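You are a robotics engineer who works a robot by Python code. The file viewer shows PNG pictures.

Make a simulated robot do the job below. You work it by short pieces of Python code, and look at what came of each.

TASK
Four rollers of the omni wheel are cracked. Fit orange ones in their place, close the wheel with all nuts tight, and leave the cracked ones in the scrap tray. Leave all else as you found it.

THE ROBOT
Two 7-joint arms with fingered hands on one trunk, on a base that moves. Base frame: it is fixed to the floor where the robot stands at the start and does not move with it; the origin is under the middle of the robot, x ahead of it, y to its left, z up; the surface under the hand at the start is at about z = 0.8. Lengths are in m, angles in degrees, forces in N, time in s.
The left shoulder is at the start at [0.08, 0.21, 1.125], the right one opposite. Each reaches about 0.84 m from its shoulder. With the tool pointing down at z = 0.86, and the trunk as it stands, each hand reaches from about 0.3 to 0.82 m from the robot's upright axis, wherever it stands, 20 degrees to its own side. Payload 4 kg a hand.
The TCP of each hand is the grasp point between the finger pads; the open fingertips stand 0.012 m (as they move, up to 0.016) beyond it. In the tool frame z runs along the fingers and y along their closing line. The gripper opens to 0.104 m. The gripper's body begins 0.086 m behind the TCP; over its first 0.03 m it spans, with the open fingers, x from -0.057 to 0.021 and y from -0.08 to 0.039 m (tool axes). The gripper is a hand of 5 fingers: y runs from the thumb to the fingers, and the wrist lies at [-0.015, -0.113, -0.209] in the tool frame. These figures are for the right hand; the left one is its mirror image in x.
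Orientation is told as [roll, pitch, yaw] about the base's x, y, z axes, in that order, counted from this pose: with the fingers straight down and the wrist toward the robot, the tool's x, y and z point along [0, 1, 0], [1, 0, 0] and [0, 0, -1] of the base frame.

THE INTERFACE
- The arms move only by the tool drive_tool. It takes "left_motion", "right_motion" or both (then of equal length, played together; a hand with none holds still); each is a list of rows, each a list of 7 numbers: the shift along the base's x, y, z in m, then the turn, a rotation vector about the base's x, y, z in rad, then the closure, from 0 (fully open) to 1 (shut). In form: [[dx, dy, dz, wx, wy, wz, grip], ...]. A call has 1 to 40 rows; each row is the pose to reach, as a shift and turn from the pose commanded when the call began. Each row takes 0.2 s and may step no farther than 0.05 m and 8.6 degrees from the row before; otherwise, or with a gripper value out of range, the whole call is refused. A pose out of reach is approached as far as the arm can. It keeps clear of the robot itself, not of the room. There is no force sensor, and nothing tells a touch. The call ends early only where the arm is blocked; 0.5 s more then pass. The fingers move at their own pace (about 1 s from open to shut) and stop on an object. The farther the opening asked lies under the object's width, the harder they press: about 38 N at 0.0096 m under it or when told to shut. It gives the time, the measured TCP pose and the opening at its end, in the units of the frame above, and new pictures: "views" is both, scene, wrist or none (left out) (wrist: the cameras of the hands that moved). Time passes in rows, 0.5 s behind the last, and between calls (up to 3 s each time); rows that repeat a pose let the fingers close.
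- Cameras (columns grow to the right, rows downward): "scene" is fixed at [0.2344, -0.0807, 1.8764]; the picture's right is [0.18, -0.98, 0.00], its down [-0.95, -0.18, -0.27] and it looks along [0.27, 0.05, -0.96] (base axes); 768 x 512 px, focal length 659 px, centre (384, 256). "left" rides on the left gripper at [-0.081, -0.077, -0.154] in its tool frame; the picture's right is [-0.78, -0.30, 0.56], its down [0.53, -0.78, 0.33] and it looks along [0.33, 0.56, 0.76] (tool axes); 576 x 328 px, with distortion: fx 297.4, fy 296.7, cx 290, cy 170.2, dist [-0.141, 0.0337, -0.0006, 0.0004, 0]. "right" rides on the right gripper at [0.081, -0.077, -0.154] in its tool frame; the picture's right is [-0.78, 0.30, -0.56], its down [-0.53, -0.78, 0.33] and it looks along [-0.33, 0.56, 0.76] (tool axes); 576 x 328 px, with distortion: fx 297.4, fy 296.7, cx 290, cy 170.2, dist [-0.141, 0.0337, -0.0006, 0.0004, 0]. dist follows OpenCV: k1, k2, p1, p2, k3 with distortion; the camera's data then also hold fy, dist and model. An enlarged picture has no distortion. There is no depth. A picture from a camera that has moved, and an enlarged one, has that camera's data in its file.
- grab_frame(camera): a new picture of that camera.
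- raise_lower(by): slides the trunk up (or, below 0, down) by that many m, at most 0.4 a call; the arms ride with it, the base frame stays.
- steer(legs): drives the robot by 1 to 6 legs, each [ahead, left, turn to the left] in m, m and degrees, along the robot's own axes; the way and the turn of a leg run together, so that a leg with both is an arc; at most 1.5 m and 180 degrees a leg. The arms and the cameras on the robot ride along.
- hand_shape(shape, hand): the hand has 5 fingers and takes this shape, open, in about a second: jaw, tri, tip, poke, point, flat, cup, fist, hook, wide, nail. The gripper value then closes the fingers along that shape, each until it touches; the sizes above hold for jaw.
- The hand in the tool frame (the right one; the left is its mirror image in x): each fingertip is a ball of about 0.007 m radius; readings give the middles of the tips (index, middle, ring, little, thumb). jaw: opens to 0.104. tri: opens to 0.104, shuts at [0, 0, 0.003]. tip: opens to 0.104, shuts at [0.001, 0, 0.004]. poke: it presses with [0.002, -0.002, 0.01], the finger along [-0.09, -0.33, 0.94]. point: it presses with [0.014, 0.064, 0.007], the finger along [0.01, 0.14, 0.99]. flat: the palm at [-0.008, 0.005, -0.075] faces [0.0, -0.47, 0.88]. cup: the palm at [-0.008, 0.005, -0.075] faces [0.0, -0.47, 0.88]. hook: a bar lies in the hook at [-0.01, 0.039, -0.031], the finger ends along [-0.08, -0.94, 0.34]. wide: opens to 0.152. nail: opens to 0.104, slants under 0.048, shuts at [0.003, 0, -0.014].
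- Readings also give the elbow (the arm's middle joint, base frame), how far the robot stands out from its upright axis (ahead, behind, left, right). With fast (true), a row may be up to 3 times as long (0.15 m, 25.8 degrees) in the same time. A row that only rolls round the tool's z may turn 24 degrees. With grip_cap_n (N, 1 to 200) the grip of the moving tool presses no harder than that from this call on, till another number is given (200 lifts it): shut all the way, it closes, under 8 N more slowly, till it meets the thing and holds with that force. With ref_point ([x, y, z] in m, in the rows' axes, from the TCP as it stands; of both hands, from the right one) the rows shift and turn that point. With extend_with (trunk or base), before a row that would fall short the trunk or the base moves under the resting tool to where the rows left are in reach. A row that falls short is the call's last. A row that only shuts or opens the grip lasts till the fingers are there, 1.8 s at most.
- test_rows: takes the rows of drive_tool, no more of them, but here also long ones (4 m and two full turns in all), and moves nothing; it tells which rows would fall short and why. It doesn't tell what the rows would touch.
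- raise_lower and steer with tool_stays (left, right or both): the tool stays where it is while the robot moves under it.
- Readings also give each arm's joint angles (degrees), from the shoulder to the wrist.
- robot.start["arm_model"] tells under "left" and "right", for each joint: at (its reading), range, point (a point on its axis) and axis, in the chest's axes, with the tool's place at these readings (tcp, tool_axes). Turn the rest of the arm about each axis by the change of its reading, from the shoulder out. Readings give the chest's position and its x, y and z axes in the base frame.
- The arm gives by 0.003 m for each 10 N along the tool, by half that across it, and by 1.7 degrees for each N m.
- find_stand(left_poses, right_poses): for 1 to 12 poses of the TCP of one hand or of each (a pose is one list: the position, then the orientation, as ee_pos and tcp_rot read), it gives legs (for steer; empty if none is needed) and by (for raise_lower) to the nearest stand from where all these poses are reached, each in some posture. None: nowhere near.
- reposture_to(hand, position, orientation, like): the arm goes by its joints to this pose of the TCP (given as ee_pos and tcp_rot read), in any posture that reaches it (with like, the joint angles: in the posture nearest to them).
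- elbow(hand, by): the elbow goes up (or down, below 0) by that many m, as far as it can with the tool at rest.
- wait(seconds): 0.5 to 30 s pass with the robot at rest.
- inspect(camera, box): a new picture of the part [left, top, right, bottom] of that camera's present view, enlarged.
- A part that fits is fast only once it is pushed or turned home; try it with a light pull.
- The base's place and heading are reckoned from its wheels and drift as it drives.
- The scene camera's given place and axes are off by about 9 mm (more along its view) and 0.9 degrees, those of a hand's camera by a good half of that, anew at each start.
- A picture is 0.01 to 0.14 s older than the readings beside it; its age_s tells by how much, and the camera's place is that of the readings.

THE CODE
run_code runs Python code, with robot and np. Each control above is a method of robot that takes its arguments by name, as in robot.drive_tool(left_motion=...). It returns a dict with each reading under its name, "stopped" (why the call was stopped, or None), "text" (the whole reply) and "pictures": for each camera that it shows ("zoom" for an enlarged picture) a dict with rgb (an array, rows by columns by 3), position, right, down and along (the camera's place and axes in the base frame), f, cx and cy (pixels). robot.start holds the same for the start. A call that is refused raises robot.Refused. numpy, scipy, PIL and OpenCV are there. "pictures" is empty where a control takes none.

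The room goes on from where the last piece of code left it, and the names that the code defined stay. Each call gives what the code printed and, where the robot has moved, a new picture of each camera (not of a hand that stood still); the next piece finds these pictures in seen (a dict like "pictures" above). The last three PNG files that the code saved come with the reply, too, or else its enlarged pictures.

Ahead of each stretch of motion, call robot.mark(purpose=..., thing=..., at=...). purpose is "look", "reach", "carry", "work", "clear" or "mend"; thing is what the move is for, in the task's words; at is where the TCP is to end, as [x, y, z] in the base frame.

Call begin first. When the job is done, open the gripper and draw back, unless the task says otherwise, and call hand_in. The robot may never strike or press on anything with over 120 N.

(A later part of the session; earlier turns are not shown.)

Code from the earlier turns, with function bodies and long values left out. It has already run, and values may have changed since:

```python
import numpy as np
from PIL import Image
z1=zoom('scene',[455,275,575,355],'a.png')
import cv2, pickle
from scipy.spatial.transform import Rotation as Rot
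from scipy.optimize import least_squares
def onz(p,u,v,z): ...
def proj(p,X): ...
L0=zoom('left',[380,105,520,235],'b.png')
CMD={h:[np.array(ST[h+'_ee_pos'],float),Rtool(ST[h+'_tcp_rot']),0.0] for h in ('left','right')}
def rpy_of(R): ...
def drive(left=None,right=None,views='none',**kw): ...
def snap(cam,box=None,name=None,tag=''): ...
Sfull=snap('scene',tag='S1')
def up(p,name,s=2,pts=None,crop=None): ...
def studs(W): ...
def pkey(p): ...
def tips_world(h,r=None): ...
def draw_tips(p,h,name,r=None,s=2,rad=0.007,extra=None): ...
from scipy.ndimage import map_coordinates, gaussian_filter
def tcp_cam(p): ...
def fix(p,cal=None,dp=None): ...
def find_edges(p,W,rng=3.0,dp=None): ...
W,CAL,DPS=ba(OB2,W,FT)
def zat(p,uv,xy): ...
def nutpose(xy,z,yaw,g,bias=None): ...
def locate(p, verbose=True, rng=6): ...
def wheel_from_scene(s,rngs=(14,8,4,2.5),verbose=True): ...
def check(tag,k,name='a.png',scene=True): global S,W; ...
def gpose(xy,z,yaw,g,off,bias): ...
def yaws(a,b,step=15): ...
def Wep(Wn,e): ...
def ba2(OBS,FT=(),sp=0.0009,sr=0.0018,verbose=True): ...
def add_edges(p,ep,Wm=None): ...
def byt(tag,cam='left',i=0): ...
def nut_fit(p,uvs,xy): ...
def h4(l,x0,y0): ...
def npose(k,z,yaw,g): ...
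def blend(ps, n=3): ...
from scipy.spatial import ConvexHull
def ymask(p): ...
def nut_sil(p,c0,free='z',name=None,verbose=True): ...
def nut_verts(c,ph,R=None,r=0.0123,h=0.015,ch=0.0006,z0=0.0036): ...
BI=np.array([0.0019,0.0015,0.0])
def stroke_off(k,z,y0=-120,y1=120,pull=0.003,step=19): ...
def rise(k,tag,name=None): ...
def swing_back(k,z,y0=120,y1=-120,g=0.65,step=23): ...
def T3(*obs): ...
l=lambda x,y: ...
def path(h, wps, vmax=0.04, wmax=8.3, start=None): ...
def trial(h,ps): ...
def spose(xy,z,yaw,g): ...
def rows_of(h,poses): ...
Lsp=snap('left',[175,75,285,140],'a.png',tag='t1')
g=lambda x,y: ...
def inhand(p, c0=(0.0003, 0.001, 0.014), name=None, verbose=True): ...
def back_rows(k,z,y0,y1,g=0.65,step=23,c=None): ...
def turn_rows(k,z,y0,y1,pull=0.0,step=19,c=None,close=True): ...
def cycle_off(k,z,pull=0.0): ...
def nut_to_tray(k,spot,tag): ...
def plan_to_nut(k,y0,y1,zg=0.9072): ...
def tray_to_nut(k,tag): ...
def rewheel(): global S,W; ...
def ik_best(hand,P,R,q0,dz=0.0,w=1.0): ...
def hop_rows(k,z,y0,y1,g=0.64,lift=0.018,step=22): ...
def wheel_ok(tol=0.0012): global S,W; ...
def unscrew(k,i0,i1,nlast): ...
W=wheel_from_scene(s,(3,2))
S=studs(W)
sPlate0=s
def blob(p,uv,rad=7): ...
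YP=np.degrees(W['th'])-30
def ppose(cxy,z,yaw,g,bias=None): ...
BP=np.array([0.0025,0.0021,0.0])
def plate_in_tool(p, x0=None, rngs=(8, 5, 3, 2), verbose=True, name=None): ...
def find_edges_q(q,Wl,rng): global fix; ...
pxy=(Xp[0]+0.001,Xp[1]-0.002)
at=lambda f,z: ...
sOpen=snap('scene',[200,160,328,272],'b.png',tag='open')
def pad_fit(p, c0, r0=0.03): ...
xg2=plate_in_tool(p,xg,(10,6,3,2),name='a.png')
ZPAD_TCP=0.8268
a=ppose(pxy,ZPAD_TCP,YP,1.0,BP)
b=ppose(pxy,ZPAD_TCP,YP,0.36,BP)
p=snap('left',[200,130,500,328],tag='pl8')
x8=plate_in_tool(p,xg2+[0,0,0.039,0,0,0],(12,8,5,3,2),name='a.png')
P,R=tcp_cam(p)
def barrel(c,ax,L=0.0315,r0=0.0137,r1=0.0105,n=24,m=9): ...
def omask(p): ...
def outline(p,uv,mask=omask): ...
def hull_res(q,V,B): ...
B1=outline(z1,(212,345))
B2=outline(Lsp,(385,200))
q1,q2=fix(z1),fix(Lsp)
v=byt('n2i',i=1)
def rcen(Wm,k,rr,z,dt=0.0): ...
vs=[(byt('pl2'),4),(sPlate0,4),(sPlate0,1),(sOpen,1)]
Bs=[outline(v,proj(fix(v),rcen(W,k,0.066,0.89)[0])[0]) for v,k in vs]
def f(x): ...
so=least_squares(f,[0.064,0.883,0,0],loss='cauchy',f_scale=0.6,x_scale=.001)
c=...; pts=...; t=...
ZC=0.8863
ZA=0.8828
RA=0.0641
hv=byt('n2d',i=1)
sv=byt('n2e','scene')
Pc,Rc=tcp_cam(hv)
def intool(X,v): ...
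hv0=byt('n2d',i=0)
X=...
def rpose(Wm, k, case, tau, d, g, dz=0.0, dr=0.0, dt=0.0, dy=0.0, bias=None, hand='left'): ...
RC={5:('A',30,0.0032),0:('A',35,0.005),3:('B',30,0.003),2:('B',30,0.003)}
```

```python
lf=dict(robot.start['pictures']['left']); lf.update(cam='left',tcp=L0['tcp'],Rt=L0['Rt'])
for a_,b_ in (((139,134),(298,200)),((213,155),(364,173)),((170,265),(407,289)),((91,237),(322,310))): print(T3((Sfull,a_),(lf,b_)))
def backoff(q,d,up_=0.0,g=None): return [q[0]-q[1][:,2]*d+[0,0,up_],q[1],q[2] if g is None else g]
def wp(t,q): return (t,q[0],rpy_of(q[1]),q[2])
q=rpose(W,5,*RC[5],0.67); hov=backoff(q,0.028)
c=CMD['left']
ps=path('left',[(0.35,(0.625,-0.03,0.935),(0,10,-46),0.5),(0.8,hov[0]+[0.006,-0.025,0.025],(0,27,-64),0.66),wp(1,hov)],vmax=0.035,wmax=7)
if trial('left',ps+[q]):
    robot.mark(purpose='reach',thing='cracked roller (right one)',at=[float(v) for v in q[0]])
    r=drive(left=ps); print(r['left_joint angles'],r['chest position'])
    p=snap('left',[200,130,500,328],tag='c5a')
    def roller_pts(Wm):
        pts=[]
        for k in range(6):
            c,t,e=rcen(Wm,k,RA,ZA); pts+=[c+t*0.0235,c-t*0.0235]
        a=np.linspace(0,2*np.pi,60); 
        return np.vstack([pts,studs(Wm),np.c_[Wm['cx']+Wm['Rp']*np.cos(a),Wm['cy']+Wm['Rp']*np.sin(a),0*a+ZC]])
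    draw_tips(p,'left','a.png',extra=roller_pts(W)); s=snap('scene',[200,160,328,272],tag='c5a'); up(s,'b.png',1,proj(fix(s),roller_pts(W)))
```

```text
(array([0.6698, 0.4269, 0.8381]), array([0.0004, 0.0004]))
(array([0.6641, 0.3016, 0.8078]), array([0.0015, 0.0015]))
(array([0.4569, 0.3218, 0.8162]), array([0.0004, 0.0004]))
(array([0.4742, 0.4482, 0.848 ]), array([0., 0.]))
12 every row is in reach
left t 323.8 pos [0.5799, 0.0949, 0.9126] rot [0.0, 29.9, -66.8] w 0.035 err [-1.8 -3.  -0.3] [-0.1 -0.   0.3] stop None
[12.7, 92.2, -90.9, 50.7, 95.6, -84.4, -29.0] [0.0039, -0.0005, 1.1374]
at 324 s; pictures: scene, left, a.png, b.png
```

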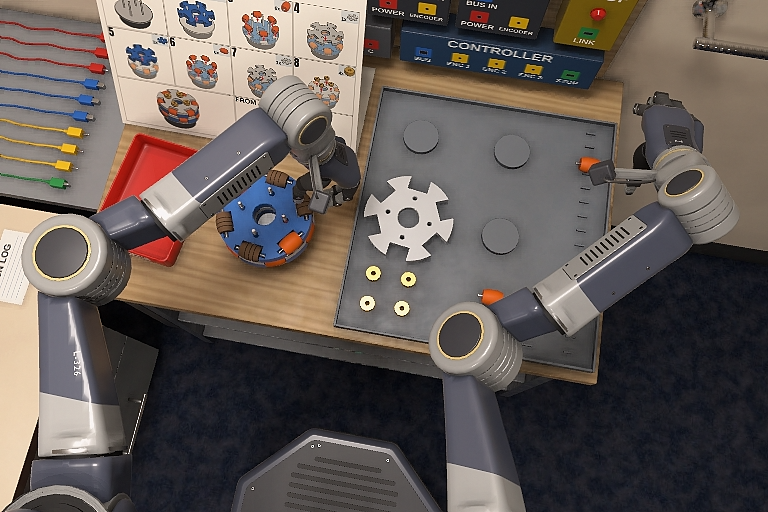

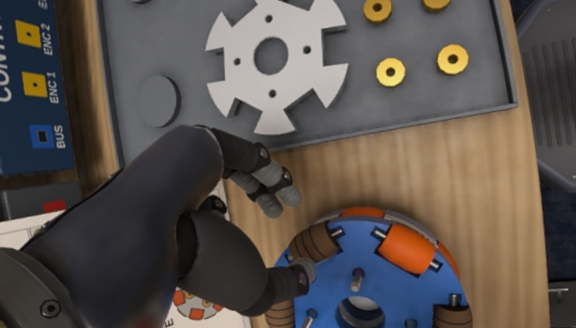

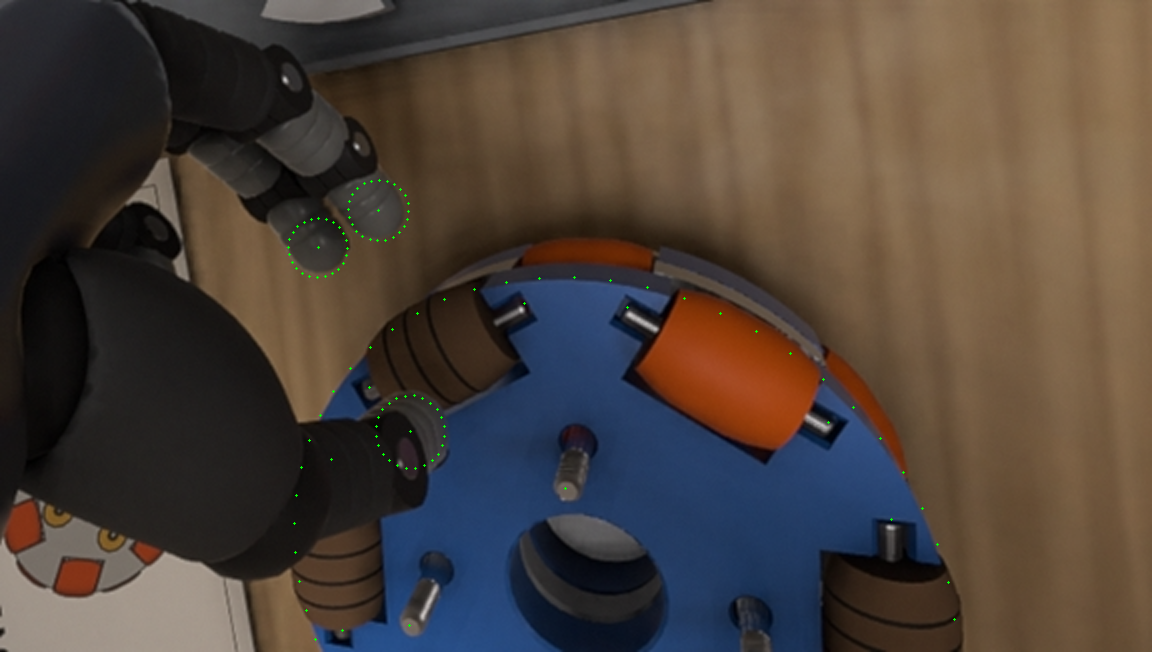

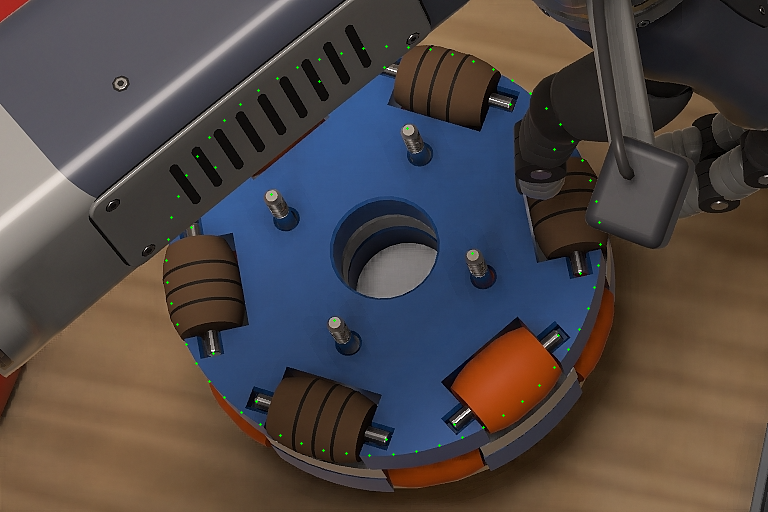

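```python
def car_pts(C,n=8):
    P=[];N=[]
    for k in range(6):
        a=C['th']+k*np.pi/3; e=np.array([np.cos(a),np.sin(a),0]); t=np.array([-e[1],e[0],0]); c=np.array([C['cx'],C['cy'],ZC])
        for s_ in np.linspace(-.9,.9,n): P.append(c+e*C['ri']+t*s_*C['hw']); N.append(e)
        for sg in (-1,1):
            for rr in (C['ri']+0.002,C['ri']+0.004,C['ri']+0.006,0.0705): P.append(c+e*rr+t*sg*C['hw']); N.append(-t*sg)
            for tt in (0.0195,0.022,0.0245):
                P.append(c+e*(C['ra']-C['sw'])+t*sg*tt); N.append(e); P.append(c+e*(C['ra']+C['sw'])+t*sg*tt); N.append(-e)
            for rr in (-0.002,0,0.002): P.append(c+e*(C['ra']+rr)+t*sg*C['sl']); N.append(-t*sg)
        a0=a+np.arcsin(C['hw']/C['Rp']); a1=a+np.pi/3-np.arcsin(C['hw']/C['Rp'])
        for s_ in np.linspace(.06,.94,n):
            b=a0+(a1-a0)*s_; u=np.array([np.cos(b),np.sin(b),0]); P.append(c+u*C['Rp']); N.append(u)
    for b in np.linspace(0,2*np.pi,20,endpoint=False):
        u=np.array([np.cos(b),np.sin(b),0]); P.append(c+u*C['rh']); N.append(-u)
    return np.array(P),np.array(N)
def car_edges(q,C,rng):
    P,N=car_pts(C); uv=proj(q,P); T=np.cross([0,0,1.],N); t=proj(q,P+T*1e-4)-uv; t/=np.linalg.norm(t,axis=1)[:,None]; n=np.c_[-t[:,1],t[:,0]]; n*=np.sign((n*(proj(q,P+N*1e-4)-uv)).sum(1))[:,None]
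    im=q['rgb'].astype(float); g_=gaussian_filter(np.clip(im[...,2]-im[...,0],0,None)*0.6+im[...,2]*0.4,0.7); rb=gaussian_filter(im[...,0],0.7)/(gaussian_filter(im[...,2],0.7)+1); H,Wd=g_.shape
    s_=np.arange(-rng-2,rng+2.01,.25); idx=[];pts=[];ns=[]
    for i in range(len(P)):
        if not(8<uv[i,0]<Wd-8 and 8<uv[i,1]<H-8): continue
        xy=uv[i]+s_[:,None]*n[i]; v=map_coordinates(g_,[xy[:,1],xy[:,0]],order=1); dv=-(v[4:]-v[:-4]); j=int(np.argmax(dv))
        if dv[j]<5 or j<3 or j>len(dv)-4: continue
        k0=max(0,j-4); 
        if map_coordinates(rb,[xy[k0:k0+1,1],xy[k0:k0+1,0]],order=1)[0]>0.55 or v[k0]<25: continue
        a,b=max(j-4,0),min(j+5,len(dv)); w=np.clip(dv[a:b]-.5*dv[j],0,None); idx.append(i);pts.append(uv[i]+(s_[2:-2][a:b]*w).sum()/w.sum()*n[i]);ns.append(n[i])
    return idx,np.array(pts),np.array(ns)
CR=dict(cx=W['cx'],cy=W['cy'],th=W['th'],Rp=W['Rp'],hw=W['hw'],ri=W['ri'],ra=RA,sw=0.0040,sl=0.0262,rh=0.019)
def car_scene(ss,keys=('cx','cy','th'),rngs=(4,3,2),verbose=True):
    C=dict(CR)
    for rg in rngs:
        E=[(fix(s_),)+car_edges(fix(s_),C,rg) for s_ in ss]
        def f(x):
            P=car_pts({**C,**dict(zip(keys,x))})[0]; return np.concatenate([((proj(q,P[i])-pt)*n).sum(1) for q,i,pt,n in E])
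        so=least_squares(f,[C[k] for k in keys],loss='soft_l1',f_scale=0.3,x_scale=[0.02 if k=='th' else .001 for k in keys]); C.update(dict(zip(keys,so.x)))
    if verbose: print('carrier',{k:round(float(np.degrees(C[k]) if k=='th' else C[k]),4) for k in keys},len(so.fun),np.median(abs(so.fun)).round(2))
    return C
CR=car_scene([s,sOpen],tuple(CR))
def locate_c(p,rngs=(7,4,2.5),verbose=True):
    P,R=tcp_cam(p); dc=np.r_[P-p['tcp'],Rot.from_matrix(R@p['Rt'].T).as_rotvec()]; dp=dc/2; E=car_pts(CR)[0]
    for rg in rngs:
        idx,pts,ns=car_edges(fix(p,None,dp),CR,rg)
        so=least_squares(lambda d:np.r_[((proj(fix(p,None,d),E[idx])-pts)*ns).sum(1)/0.4,(d-dc/2)[:3]/0.002,(d-dc/2)[3:]/0.002],dp,loss='soft_l1',f_scale=1,x_scale=0.001); dp=so.x
    DPS[pkey(p)]=dp
    if verbose: print('locate n',len(idx),'med',np.median(abs(so.fun[:-6])*.4).round(2),'dp',(dp*1000).round(1),'true-cmd',((p['tcp']+dp[:3]-CMD[p['cam']][0])*1000).round(1))
    return dp
dp=locate_c(p); draw_tips(p,'left','a.png',extra=car_pts(CR)[0])
Lw=snap('left',[130,0,530,150],'b.png',tag='c5a'); Sw=snap('scene',[345,165,535,325],'c.png',tag='c5a')
```

```text
carrier {'cx': 0.5485, 'cy': 0.1702, 'th': -7.1852, 'Rp': 0.0746, 'hw': 0.0172, 'ri': 0.0502, 'ra': 0.0645, 'sw': 0.0038, 'sl': 0.0256, 'rh': 0.0178} 297 0.19
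locate n 116 med 0.44 dp [-0.6 -1.3  1.   1.8 -0.8 -1.4] true-cmd [-2.4 -4.4  0.7]
at 324 s; pictures: a.png, b.png, c.png
```

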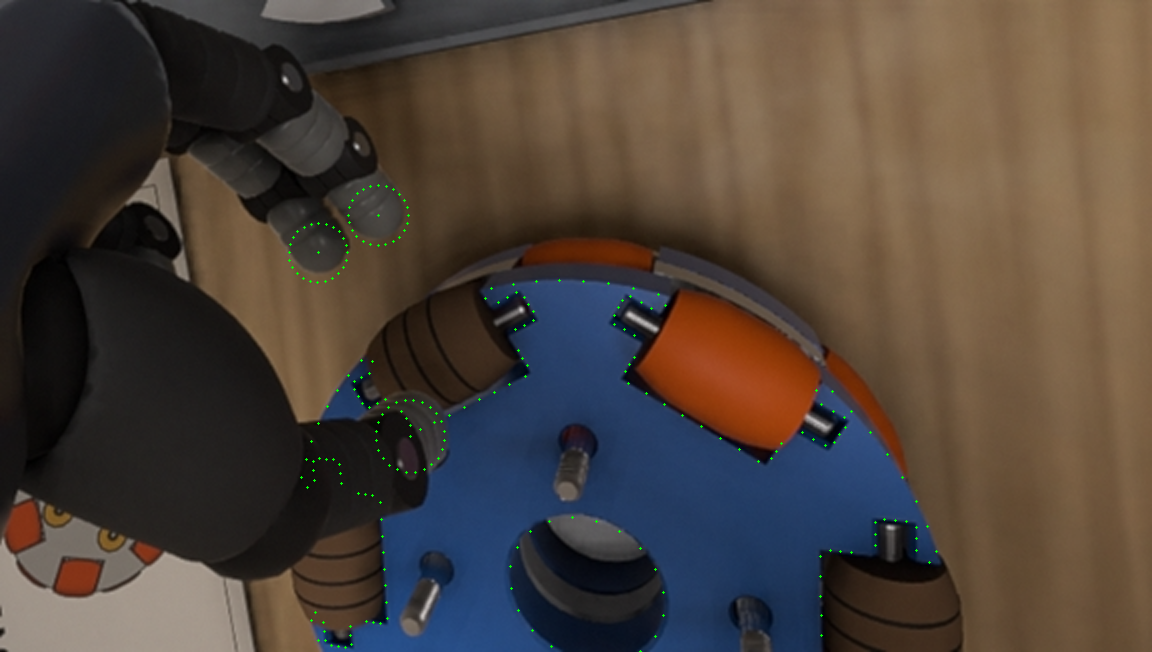

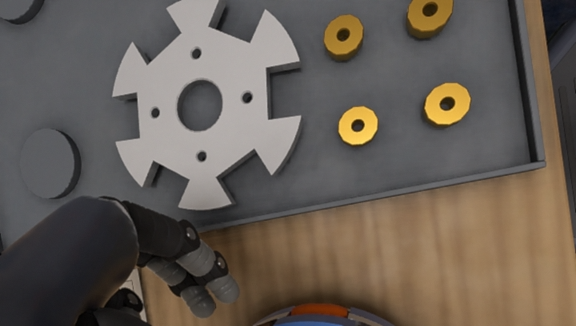

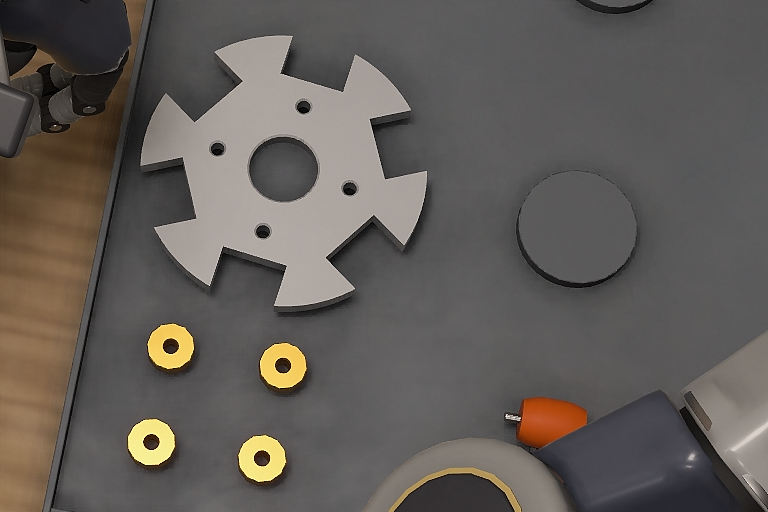

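```python
RA=0.0644
def draw_tips(p,h,name,r=None,s=2,rad=0.007,extra=None):
    q=fix(p); dp=DPS.get(pkey(p),np.zeros(6)) if p['cam']!='scene' else np.zeros(6); T=tips_world(h,r)+dp[:3]; pts=[]
    for X in T[[0,1,4]]:
        d=X-q['position']; d/=np.linalg.norm(d); a=np.cross(d,[0,0,1]); a/=np.linalg.norm(a); b=np.cross(d,a)
        pts+=list(proj(q,np.array([X]+[X+rad*(a*np.cos(t)+b*np.sin(t)) for t in np.linspace(0,2*np.pi,24,endpoint=False)])))
    if extra is not None: pts+=list(proj(q,extra))
    up(p,name,s,pts)
def rcheck(k,tag,h='left',name='a.png'):
    p=snap(h,[200,130,500,328] if h=='left' else [76,130,376,328],tag=tag); dp=locate_c(p); R=Rot.from_rotvec(dp[3:]).as_matrix()@p['Rt']
    v=R.T@(rcen(CR,k,RA,ZA)[0]-p['tcp']-dp[:3]); print('seat in tool',(v*1000).round(1))
    p1=snap(h,[215,165,375,310] if h=='left' else [201,165,361,310],tag=tag); draw_tips(p1,h,name); return v,p['tcp']+dp[:3]-CMD[h][0]
B5=np.array([0.0023,0.0033,-0.0005])
q=rpose(CR,5,*RC[5],0.67,bias=B5)
r=drive(left=[backoff(q,d) for d in (0.018,0.007,0.002,0.0)])
v,err=rcheck(5,'c5b')
```

```text
left t 324.9 pos [0.5748, 0.1098, 0.8868] rot [-0.1, 29.9, -67.5] w 0.035 err [-1.6 -2.2 -1.4] [-0.1  0.  -0.3] stop None
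locate n 112 med 0.42 dp [-0.4 -1.2  0.8  1.8 -1.4  1.1] true-cmd [-2.  -3.4 -0.6]
seat in tool [0.  0.3 5.3]
at 325 s; pictures: scene, left, a.png
```

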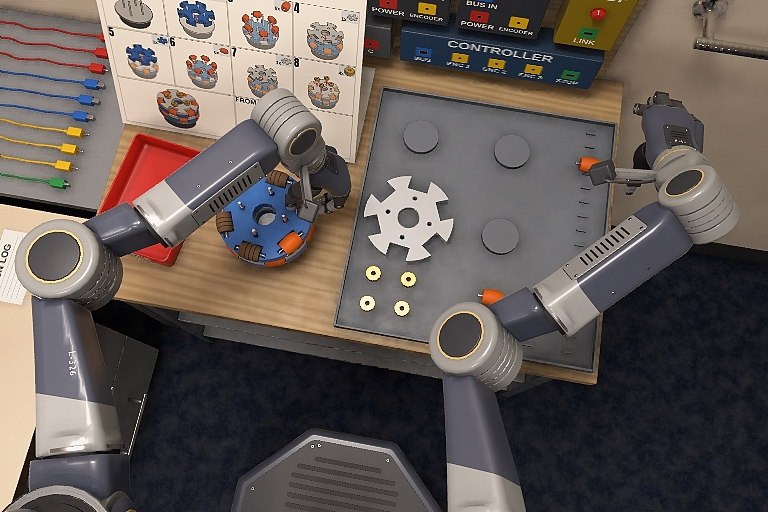

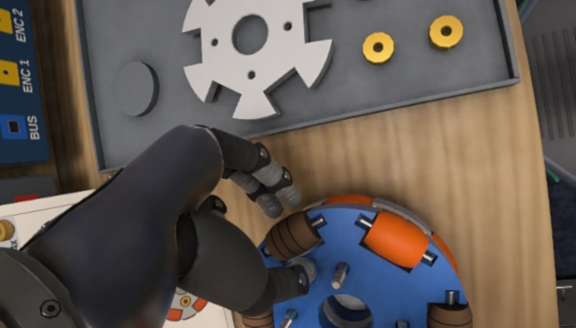

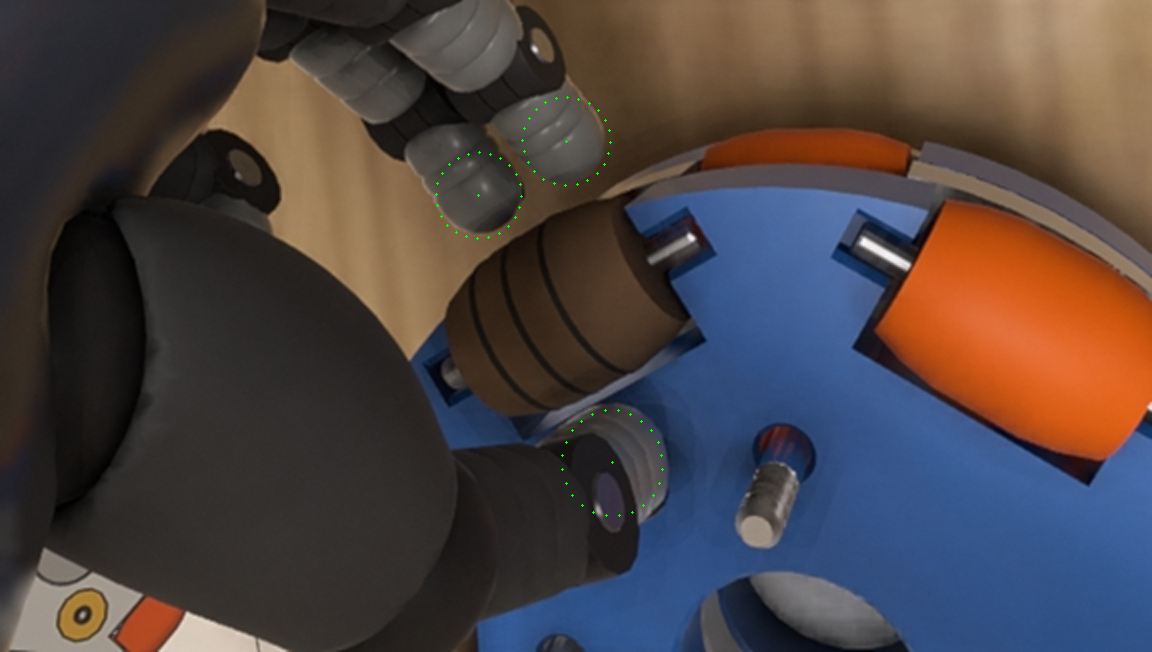

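```python
c=CMD['left']
r=drive(left=[[c[0],c[1],1.0]],grip_cap_n=8); print(r['left_fingertips'])
p1=snap('left',[215,165,375,310],'a.png',tag='c5c')
robot.mark(purpose='carry',thing='cracked roller to the scrap tray',at=[0.60,0.37,0.83])
r=drive(left=[rpose(CR,5,*RC[5],1.0,dz=dz,dr=dr,bias=B5) for dz,dr in ((0.003,0),(0.009,0.0005),(0.018,0.001),(0.03,0.001))]); print(r['left_fingertips'])
p1=snap('left',[215,165,375,310],tag='c5d'); draw_tips(p1,'left','b.png')
```

```text
left t 326.0 pos [0.5749, 0.1101, 0.8871] rot [-0.2, 30.1, -67.3] w 0.0209 err [-1.5 -1.9 -1.1] [ 0.   0.2 -0. ] stop None
[[-0.0087, 0.0173, 0.0038], [0.0081, 0.017, 0.0041], [0.0248, -0.0072, -0.0582], [0.0369, -0.0079, -0.0629], [-0.0001, -0.0177, 0.0041]]
left t 327.4 pos [0.5754, 0.1075, 0.9195] rot [-0.2, 30.1, -67.3] w 0.0215 err [-1.4 -3.5  1.3] [ 0.   0.2 -0. ] stop None
[[-0.0082, 0.0167, 0.0042], [0.0085, 0.0173, 0.0036], [0.0247, -0.0048, -0.0646], [0.0365, -0.0055, -0.0708], [-0.0001, -0.0177, 0.0041]]
at 327 s; pictures: scene, left, a.png, b.png
```

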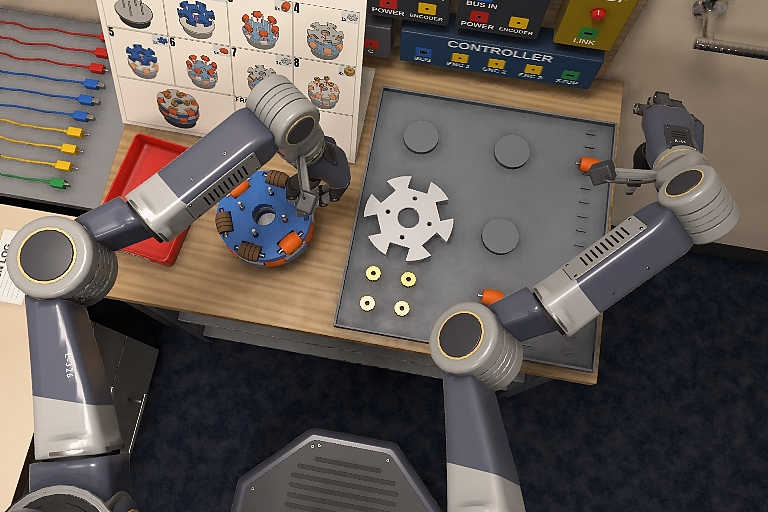

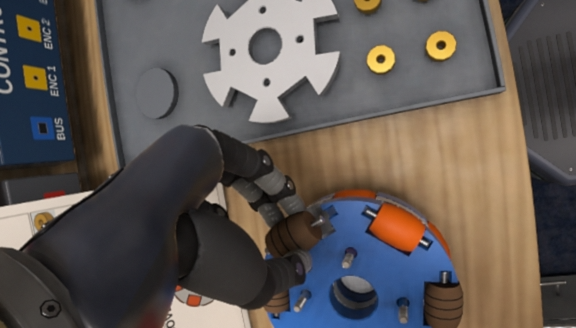

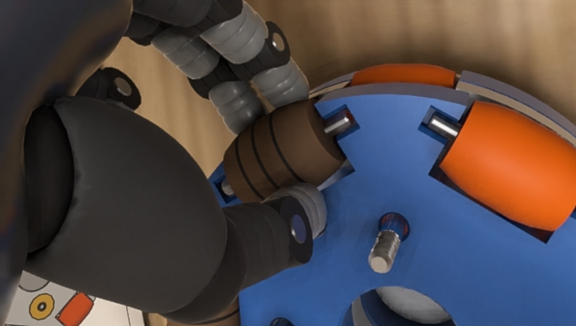

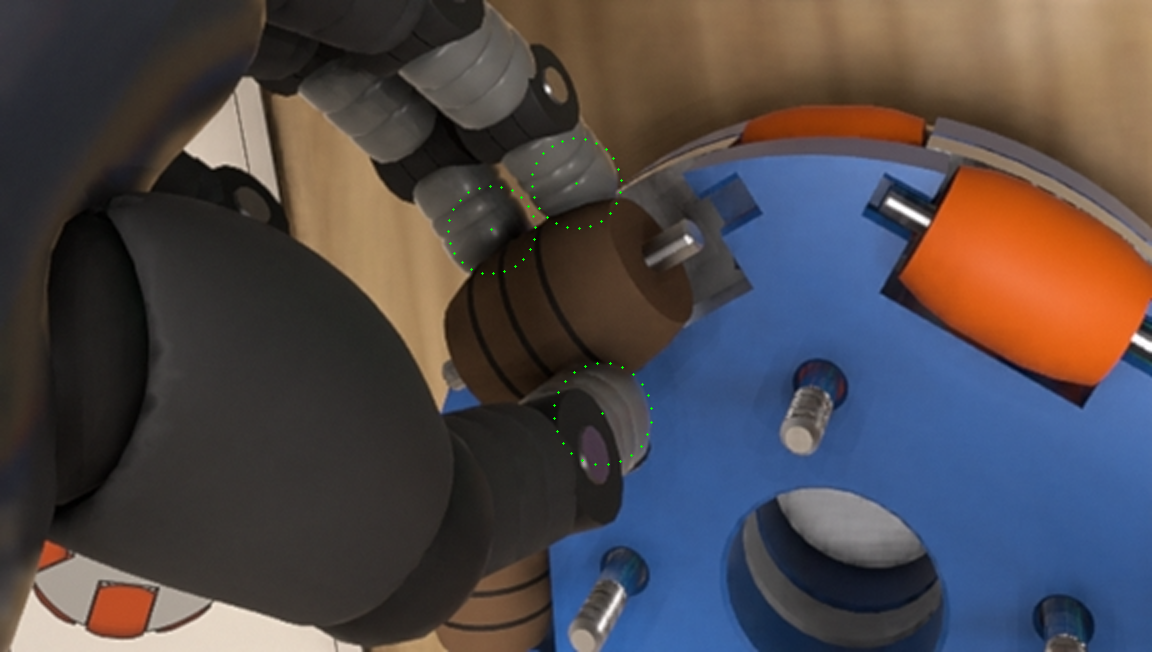

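```python
tg=(0.612,0.372,0.829)
ps=path('left',[(0.2,(0.578,0.125,0.95),(0,28,-64),1),(0.6,(0.595,0.31,0.945),(0,20,-52),1),(0.82,(0.61,0.368,0.88),(0,15,-45),1),(1,tg,(0,14,-42),1)],vmax=0.038)
if trial('left',ps):
    r=drive(left=ps); print(r['left_joint angles'])
    p=snap('left',[150,100,500,328],'a.png',tag='red1'); s=snap('scene',[80,120,230,275],'b.png',tag='red1')
```

```text
17 every row is in reach
left t 331.6 pos [0.61, 0.3684, 0.8281] rot [0.1, 14.2, -42.2] w 0.0215 err [-2.  -3.6 -0.9] [ 0.2  0.1 -0.2] stop None
[45.2, 80.5, -87.1, 44.2, 97.8, -68.7, -46.9]
at 332 s; pictures: scene, left, a.png, b.png
```

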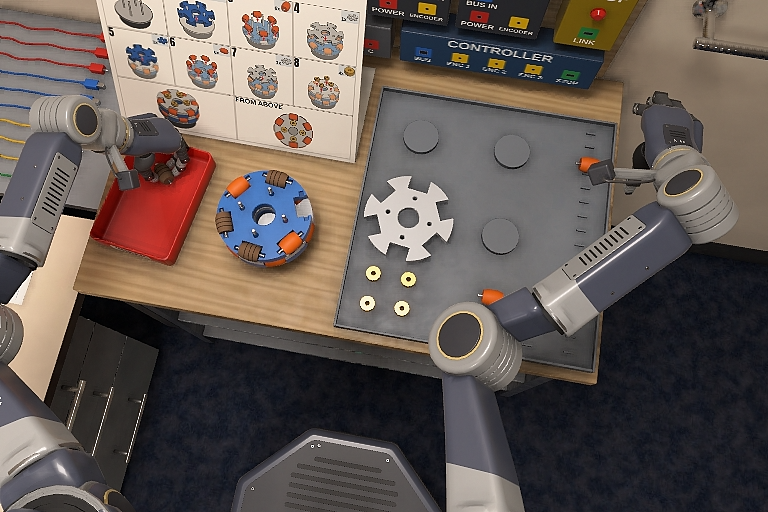

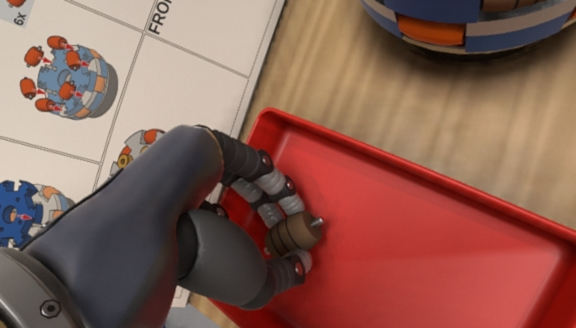

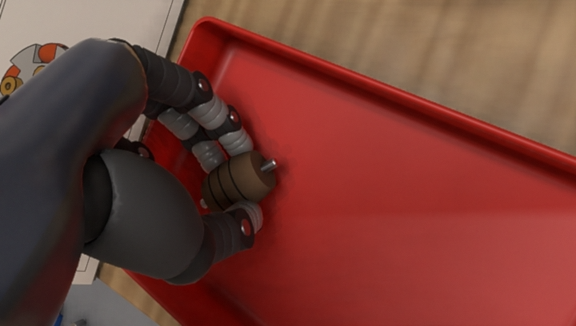

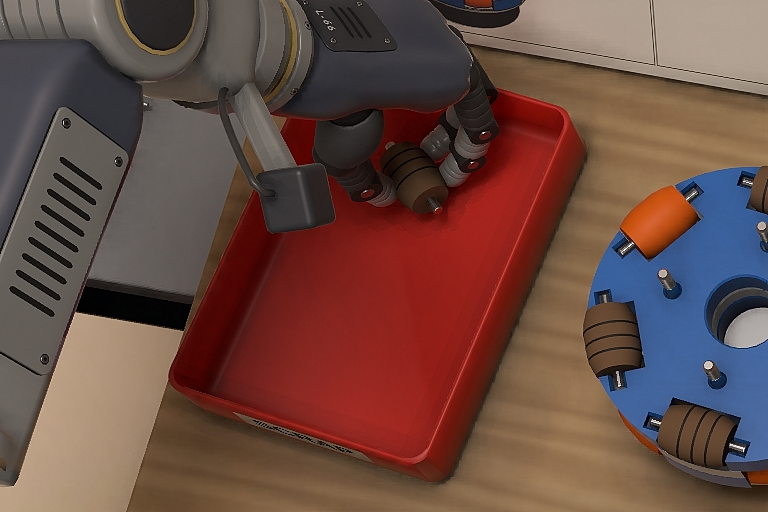

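```python
s=snap('scene',[105,232,165,272],tag='label'); im=Image.fromarray(s['rgb']).rotate(20,Image.BICUBIC); im=im.crop((100,200,640,330)).resize((1080,700),Image.BICUBIC); im.save('a.png')
sOpen2=snap('scene',[200,160,328,272],'b.png',tag='open2'); CR=car_scene([sOpen2])
for k in range(4):
    uv=blob(sOpen2,proj(fix(sOpen2),S[k])[0]); print(k,onz(fix(sOpen2),*uv,W['zs']).round(4))
```

```text
carrier {'cx': 0.5482, 'cy': 0.1706, 'th': -7.2521} 255 0.19
0 [0.5841 0.1658 0.9095]
1 [0.5528 0.2062 0.9095]
2 [0.5124 0.175  0.9095]
3 [0.5436 0.1345 0.9095]
at 332 s; pictures: a.png, b.png
```

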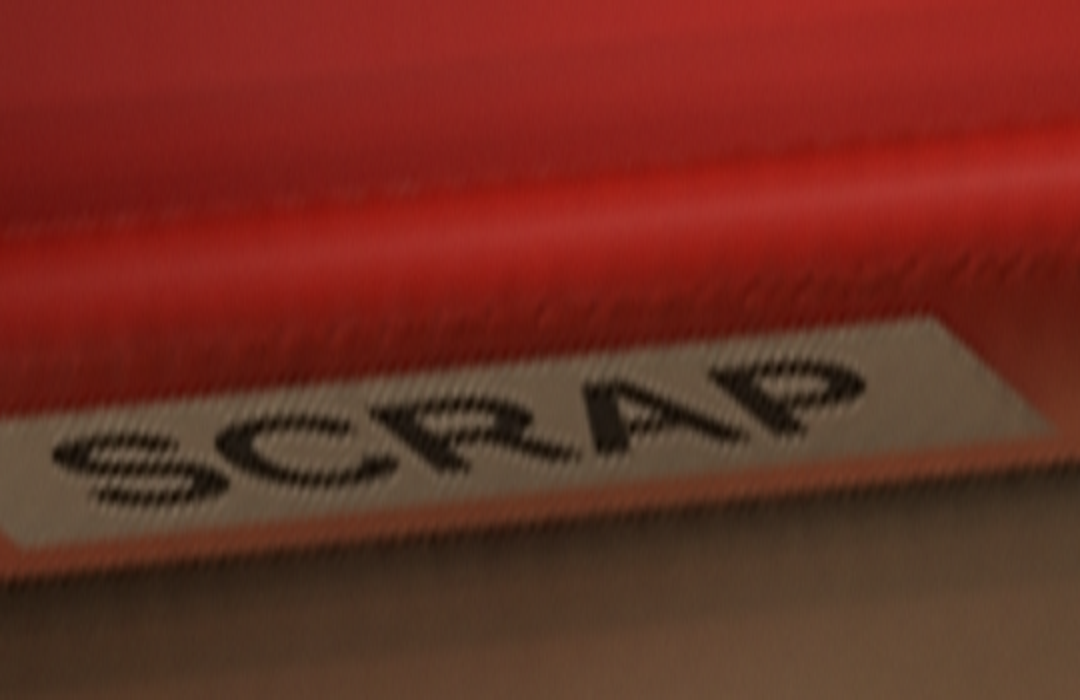

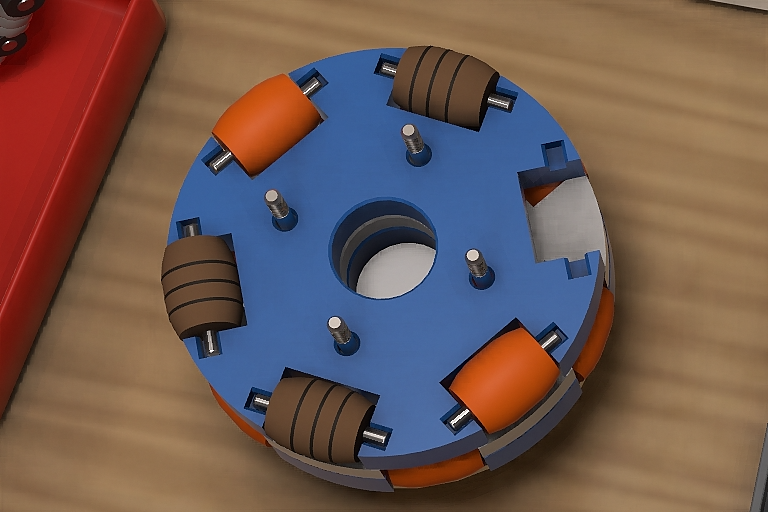

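```python
def release_red():
    c=CMD['left']; robot.mark(purpose='clear',thing='cracked roller, left in the scrap tray',at=[float(v) for v in c[0]+[0,0,0.035]])
    return drive(left=[[c[0],c[1],0.66],[c[0]+[0,0,0.012],c[1],0.66],[c[0]+[0,0,0.035],c[1],0.67]])
B0=np.array([0.002,0.0028,-0.0004])
q=rpose(CR,0,*RC[0],0.70,dy=-0.001,bias=B0); hov=backoff(q,0.024)
release_red()
ps=path('left',[(0.3,(0.615,0.335,0.925),(0,20,-32),0.68),(0.78,hov[0]+[0.006,0.025,0.026],(0,32,-11),0.7),wp(1,hov)],vmax=0.035,wmax=7)
if trial('left',ps+[q]):
    robot.mark(purpose='reach',thing='cracked roller (far one)',at=[float(v) for v in q[0]])
    r=drive(left=ps); print(r['left_joint angles'],r['chest position']); v,err=rcheck(0,'c0a')
```

```text
left t 333.6 pos [0.6096, 0.3687, 0.8654] rot [0.1, 14.2, -42.2] w 0.0345 err [-2.4 -3.3  1.4] [ 0.2  0.1 -0.2] stop None
13 every row is in reach
left t 337.1 pos [0.6306, 0.1625, 0.9088] rot [-0.2, 34.9, -7.6] w 0.0317 err [-1.7 -0.2  0.2] [-0.2 -0.1 -0.2] stop None
[9.5, 91.7, -91.4, 26.2, 91.8, -88.6, 9.3] [0.0049, -0.001, 1.134]
locate n 124 med 0.39 dp [-0.8 -2.4  0.4  5.3  0.9 -0.3] true-cmd [-2.5 -2.6  0.6]
seat in tool [-0.   0.5 31.8]
at 337 s; pictures: scene, left, a.png
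```

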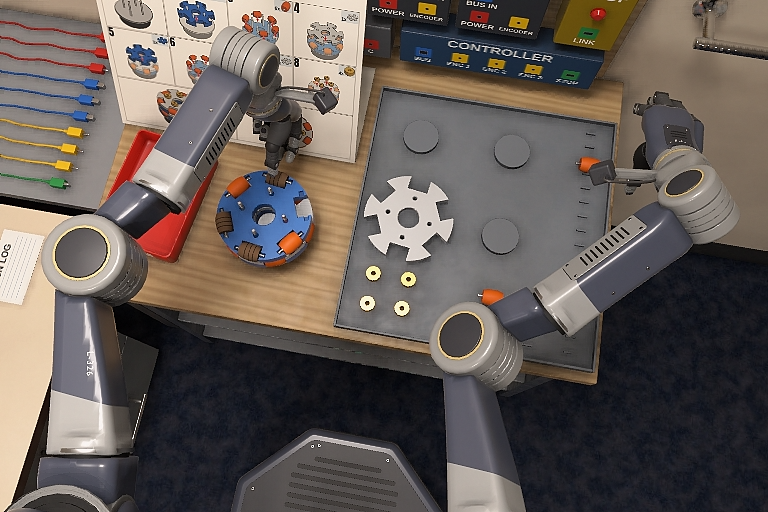

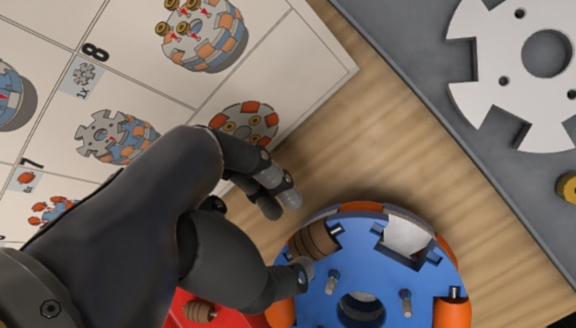

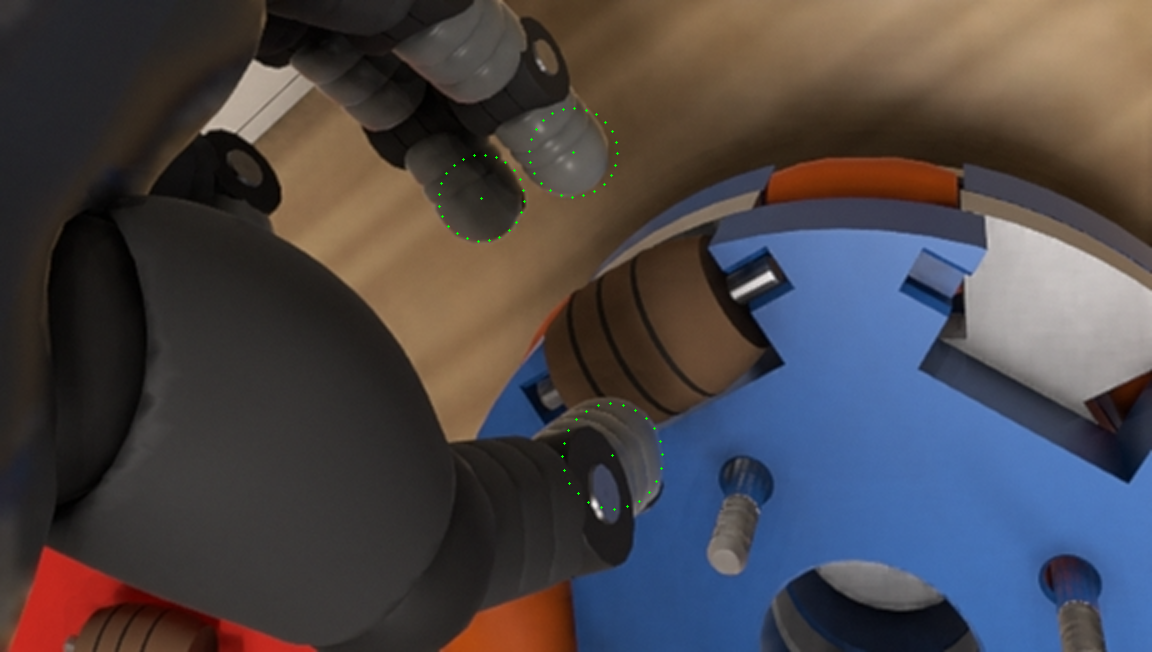

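```python
def grab_cracked(k,bias,g,dy=0.0,tol=0.0016):
    cs,tau,d=RC[k]; q=rpose(CR,k,cs,tau,d,g,dy=dy,bias=bias)
    r=drive(left=[backoff(q,x) for x in (0.015,0.006,0.002,0.0)])
    v,err=rcheck(k,'c%db'%k); e=v-[0.0003,0.001+dy,0.003+d]
    if np.abs(e).max()>tol: print('off',e); return False
    c=CMD['left']; r=drive(left=[[c[0],c[1],1.0]],grip_cap_n=8); print(r['left_fingertips'])
    if r['left_grip_width']<0.014: return False
    robot.mark(purpose='carry',thing='cracked roller to the scrap tray',at=[0.56,0.37,0.83])
    r=drive(left=[rpose(CR,k,cs,tau,d,1.0,dz=dz,dr=dr,dy=dy,bias=bias) for dz,dr in ((0.003,0),(0.009,0.0005),(0.018,0.001),(0.03,0.001))])
    p1=snap('left',[215,165,375,310],tag='c%dd'%k); draw_tips(p1,'left','b.png'); return r['left_grip_width']>0.014
B0=np.array([0.0025,0.0028,-0.0004])
ok=grab_cracked(0,B0,0.70,dy=-0.001); print(ok)
```

```text
left t 338.4 pos [0.6161, 0.1631, 0.8887] rot [-0.2, 34.9, -7.7] w 0.0317 err [-3.  -1.3 -0.3] [-0.2 -0.1 -0.3] stop None
locate n 113 med 0.43 dp [ 0.6 -0.9  0.1  3.7  0.  -0.8] true-cmd [-2.4 -2.3 -0.1]
seat in tool [-0.3 -0.3  7.6]
left t 339.7 pos [0.6157, 0.1629, 0.888] rot [-0.2, 34.9, -7.7] w 0.0206 err [-3.4 -1.5 -1. ] [-0.2 -0.1 -0.3] stop None
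[[-0.0087, 0.016, 0.0037], [0.0084, 0.016, 0.0032], [0.0248, -0.0072, -0.0601], [0.0357, -0.0069, -0.0651], [0.0001, -0.0174, 0.0037]]
left t 341.0 pos [0.6189, 0.1633, 0.9203] rot [-0.2, 34.8, -7.7] w 0.0204 err [-1.2 -1.   1.3] [-0.2 -0.2 -0.3] stop None
True
at 341 s; pictures: scene, left, a.png, b.png
```

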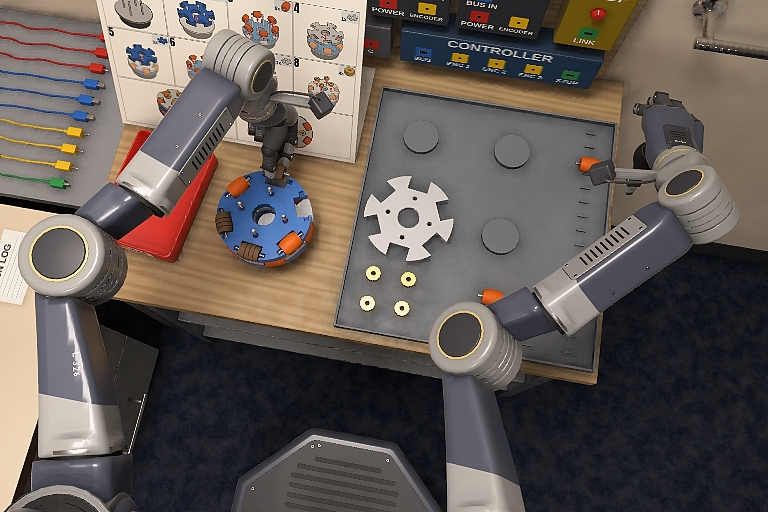

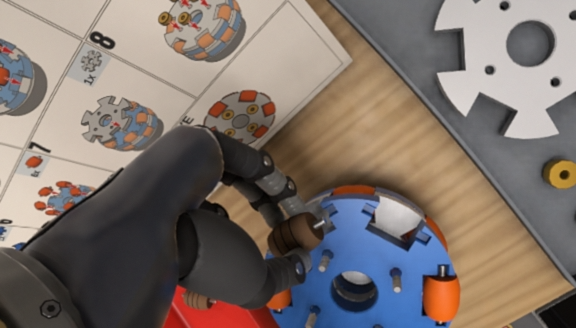

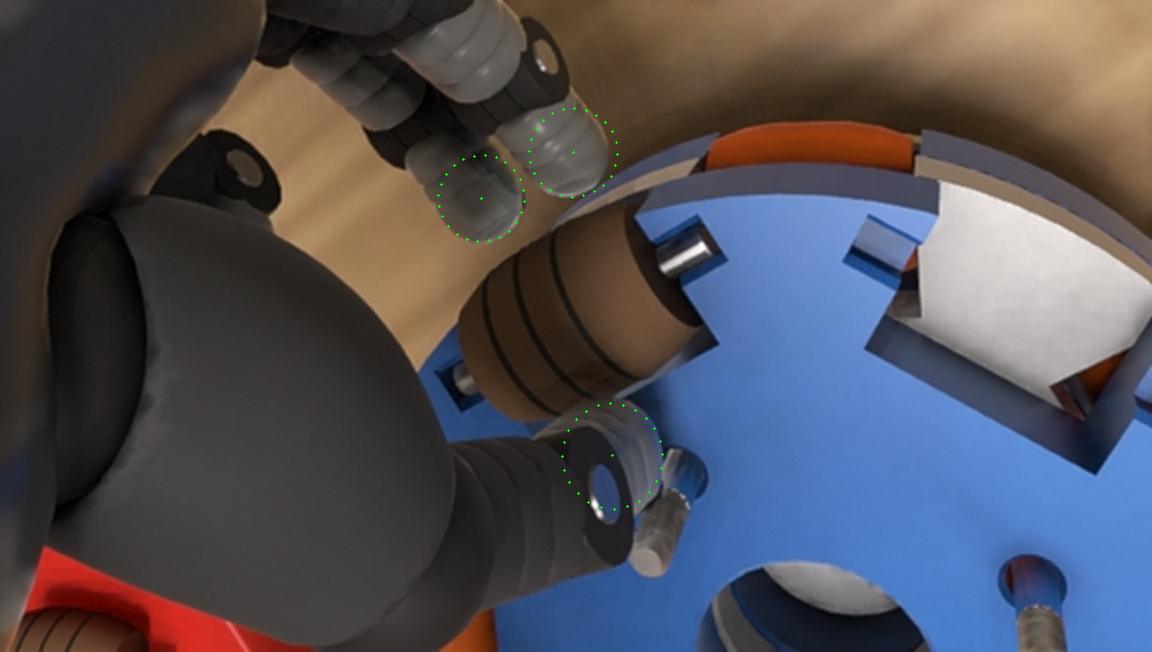

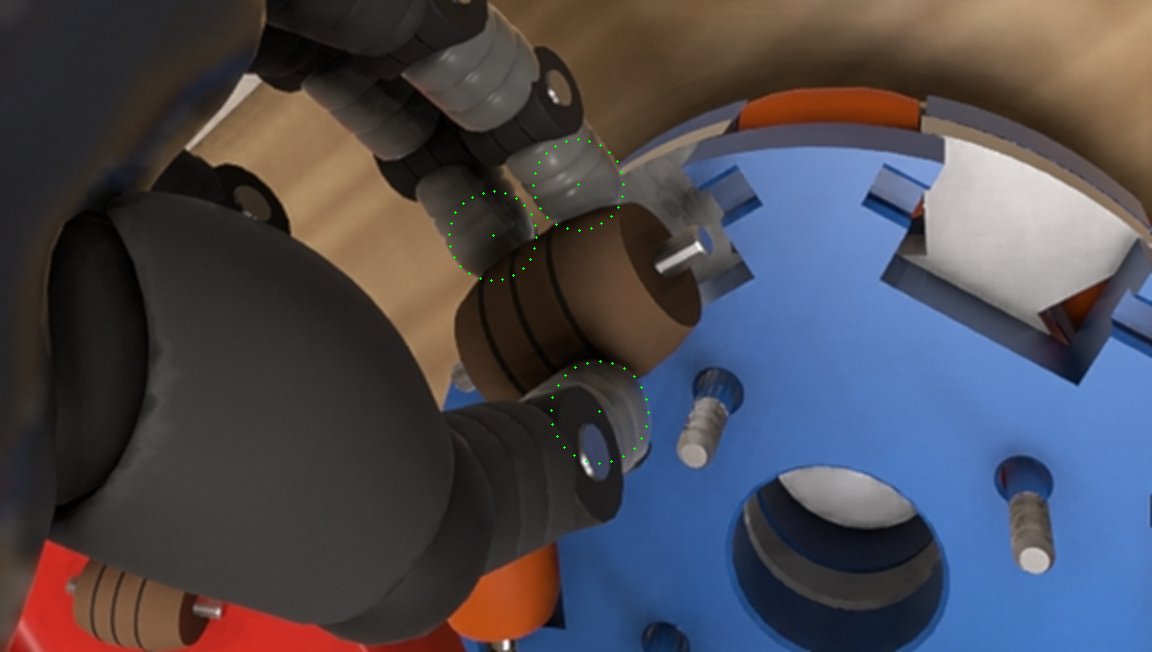

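```python
pf=snap('left',tag='c0e'); print(onz(fix(pf),200,302,0.82))
tg=(0.563,0.385,0.8305)
ps=path('left',[(0.2,(0.618,0.18,0.95),(0,31,-7.4),1),(0.6,(0.585,0.335,0.94),(0,14,-7.4),1),(0.82,(0.566,0.382,0.88),(0,5,-7.4),1),(1,tg,(0,0,-7.4),1)],vmax=0.036,wmax=7)
if trial('left',ps):
    r=drive(left=ps); p=snap('left',[150,100,500,328],'c.png',tag='red2')
    if r['left_grip_width']>0.014 and not r['stopped']:
        release_red()
        B3=np.array([0.002,0.002,-0.0005]); q=rpose(CR,3,*RC[3],0.68,bias=B3); hov=backoff(q,0.026)
        ps=path('left',[(0.3,(0.54,0.35,0.925),(0,-9,-7.4),0.68),(0.78,hov[0]+[-0.002,0.03,0.026],(0,-26,-7.3),0.68),wp(1,hov)],vmax=0.035,wmax=7)
        if trial('left',ps+[q]):
            robot.mark(purpose='reach',thing='cracked roller (near one)',at=[float(v) for v in q[0]])
            r=drive(left=ps); print(r['left_joint angles'],r['left_elbow']); v,err=rcheck(3,'c3a')
```

```text
[0.60950106 0.37107403 0.82      ]
15 every row is in reach
left t 345.0 pos [0.5608, 0.3845, 0.8304] rot [-0.2, -0.2, -7.5] w 0.0203 err [-2.2 -0.5 -0.1] [-0.2 -0.2 -0.1] stop None
left t 346.9 pos [0.5623, 0.3816, 0.8685] rot [-0.2, -0.2, -7.5] w 0.0356 err [-0.7 -3.4  3. ] [-0.2 -0.2 -0.1] stop None
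14 every row is in reach
left t 350.0 pos [0.4675, 0.1803, 0.9089] rot [-0.1, -30.4, -7.2] w 0.0345 err [-2.1 -2.3 -0.6] [-0.1 -0.4  0. ] stop None
[82.6, 53.3, -107.2, 131.6, 1.4, -54.9, 54.5] [0.0946, 0.4548, 0.955]
locate n 177 med 0.31 dp [-0.2 -0.7  0.8 -3.2  1.4 -0.7] true-cmd [-2.3 -3.   0.2]
seat in tool [ 1.5  1.1 31.8]
at 350 s; pictures: scene, left, c.png, a.png
```

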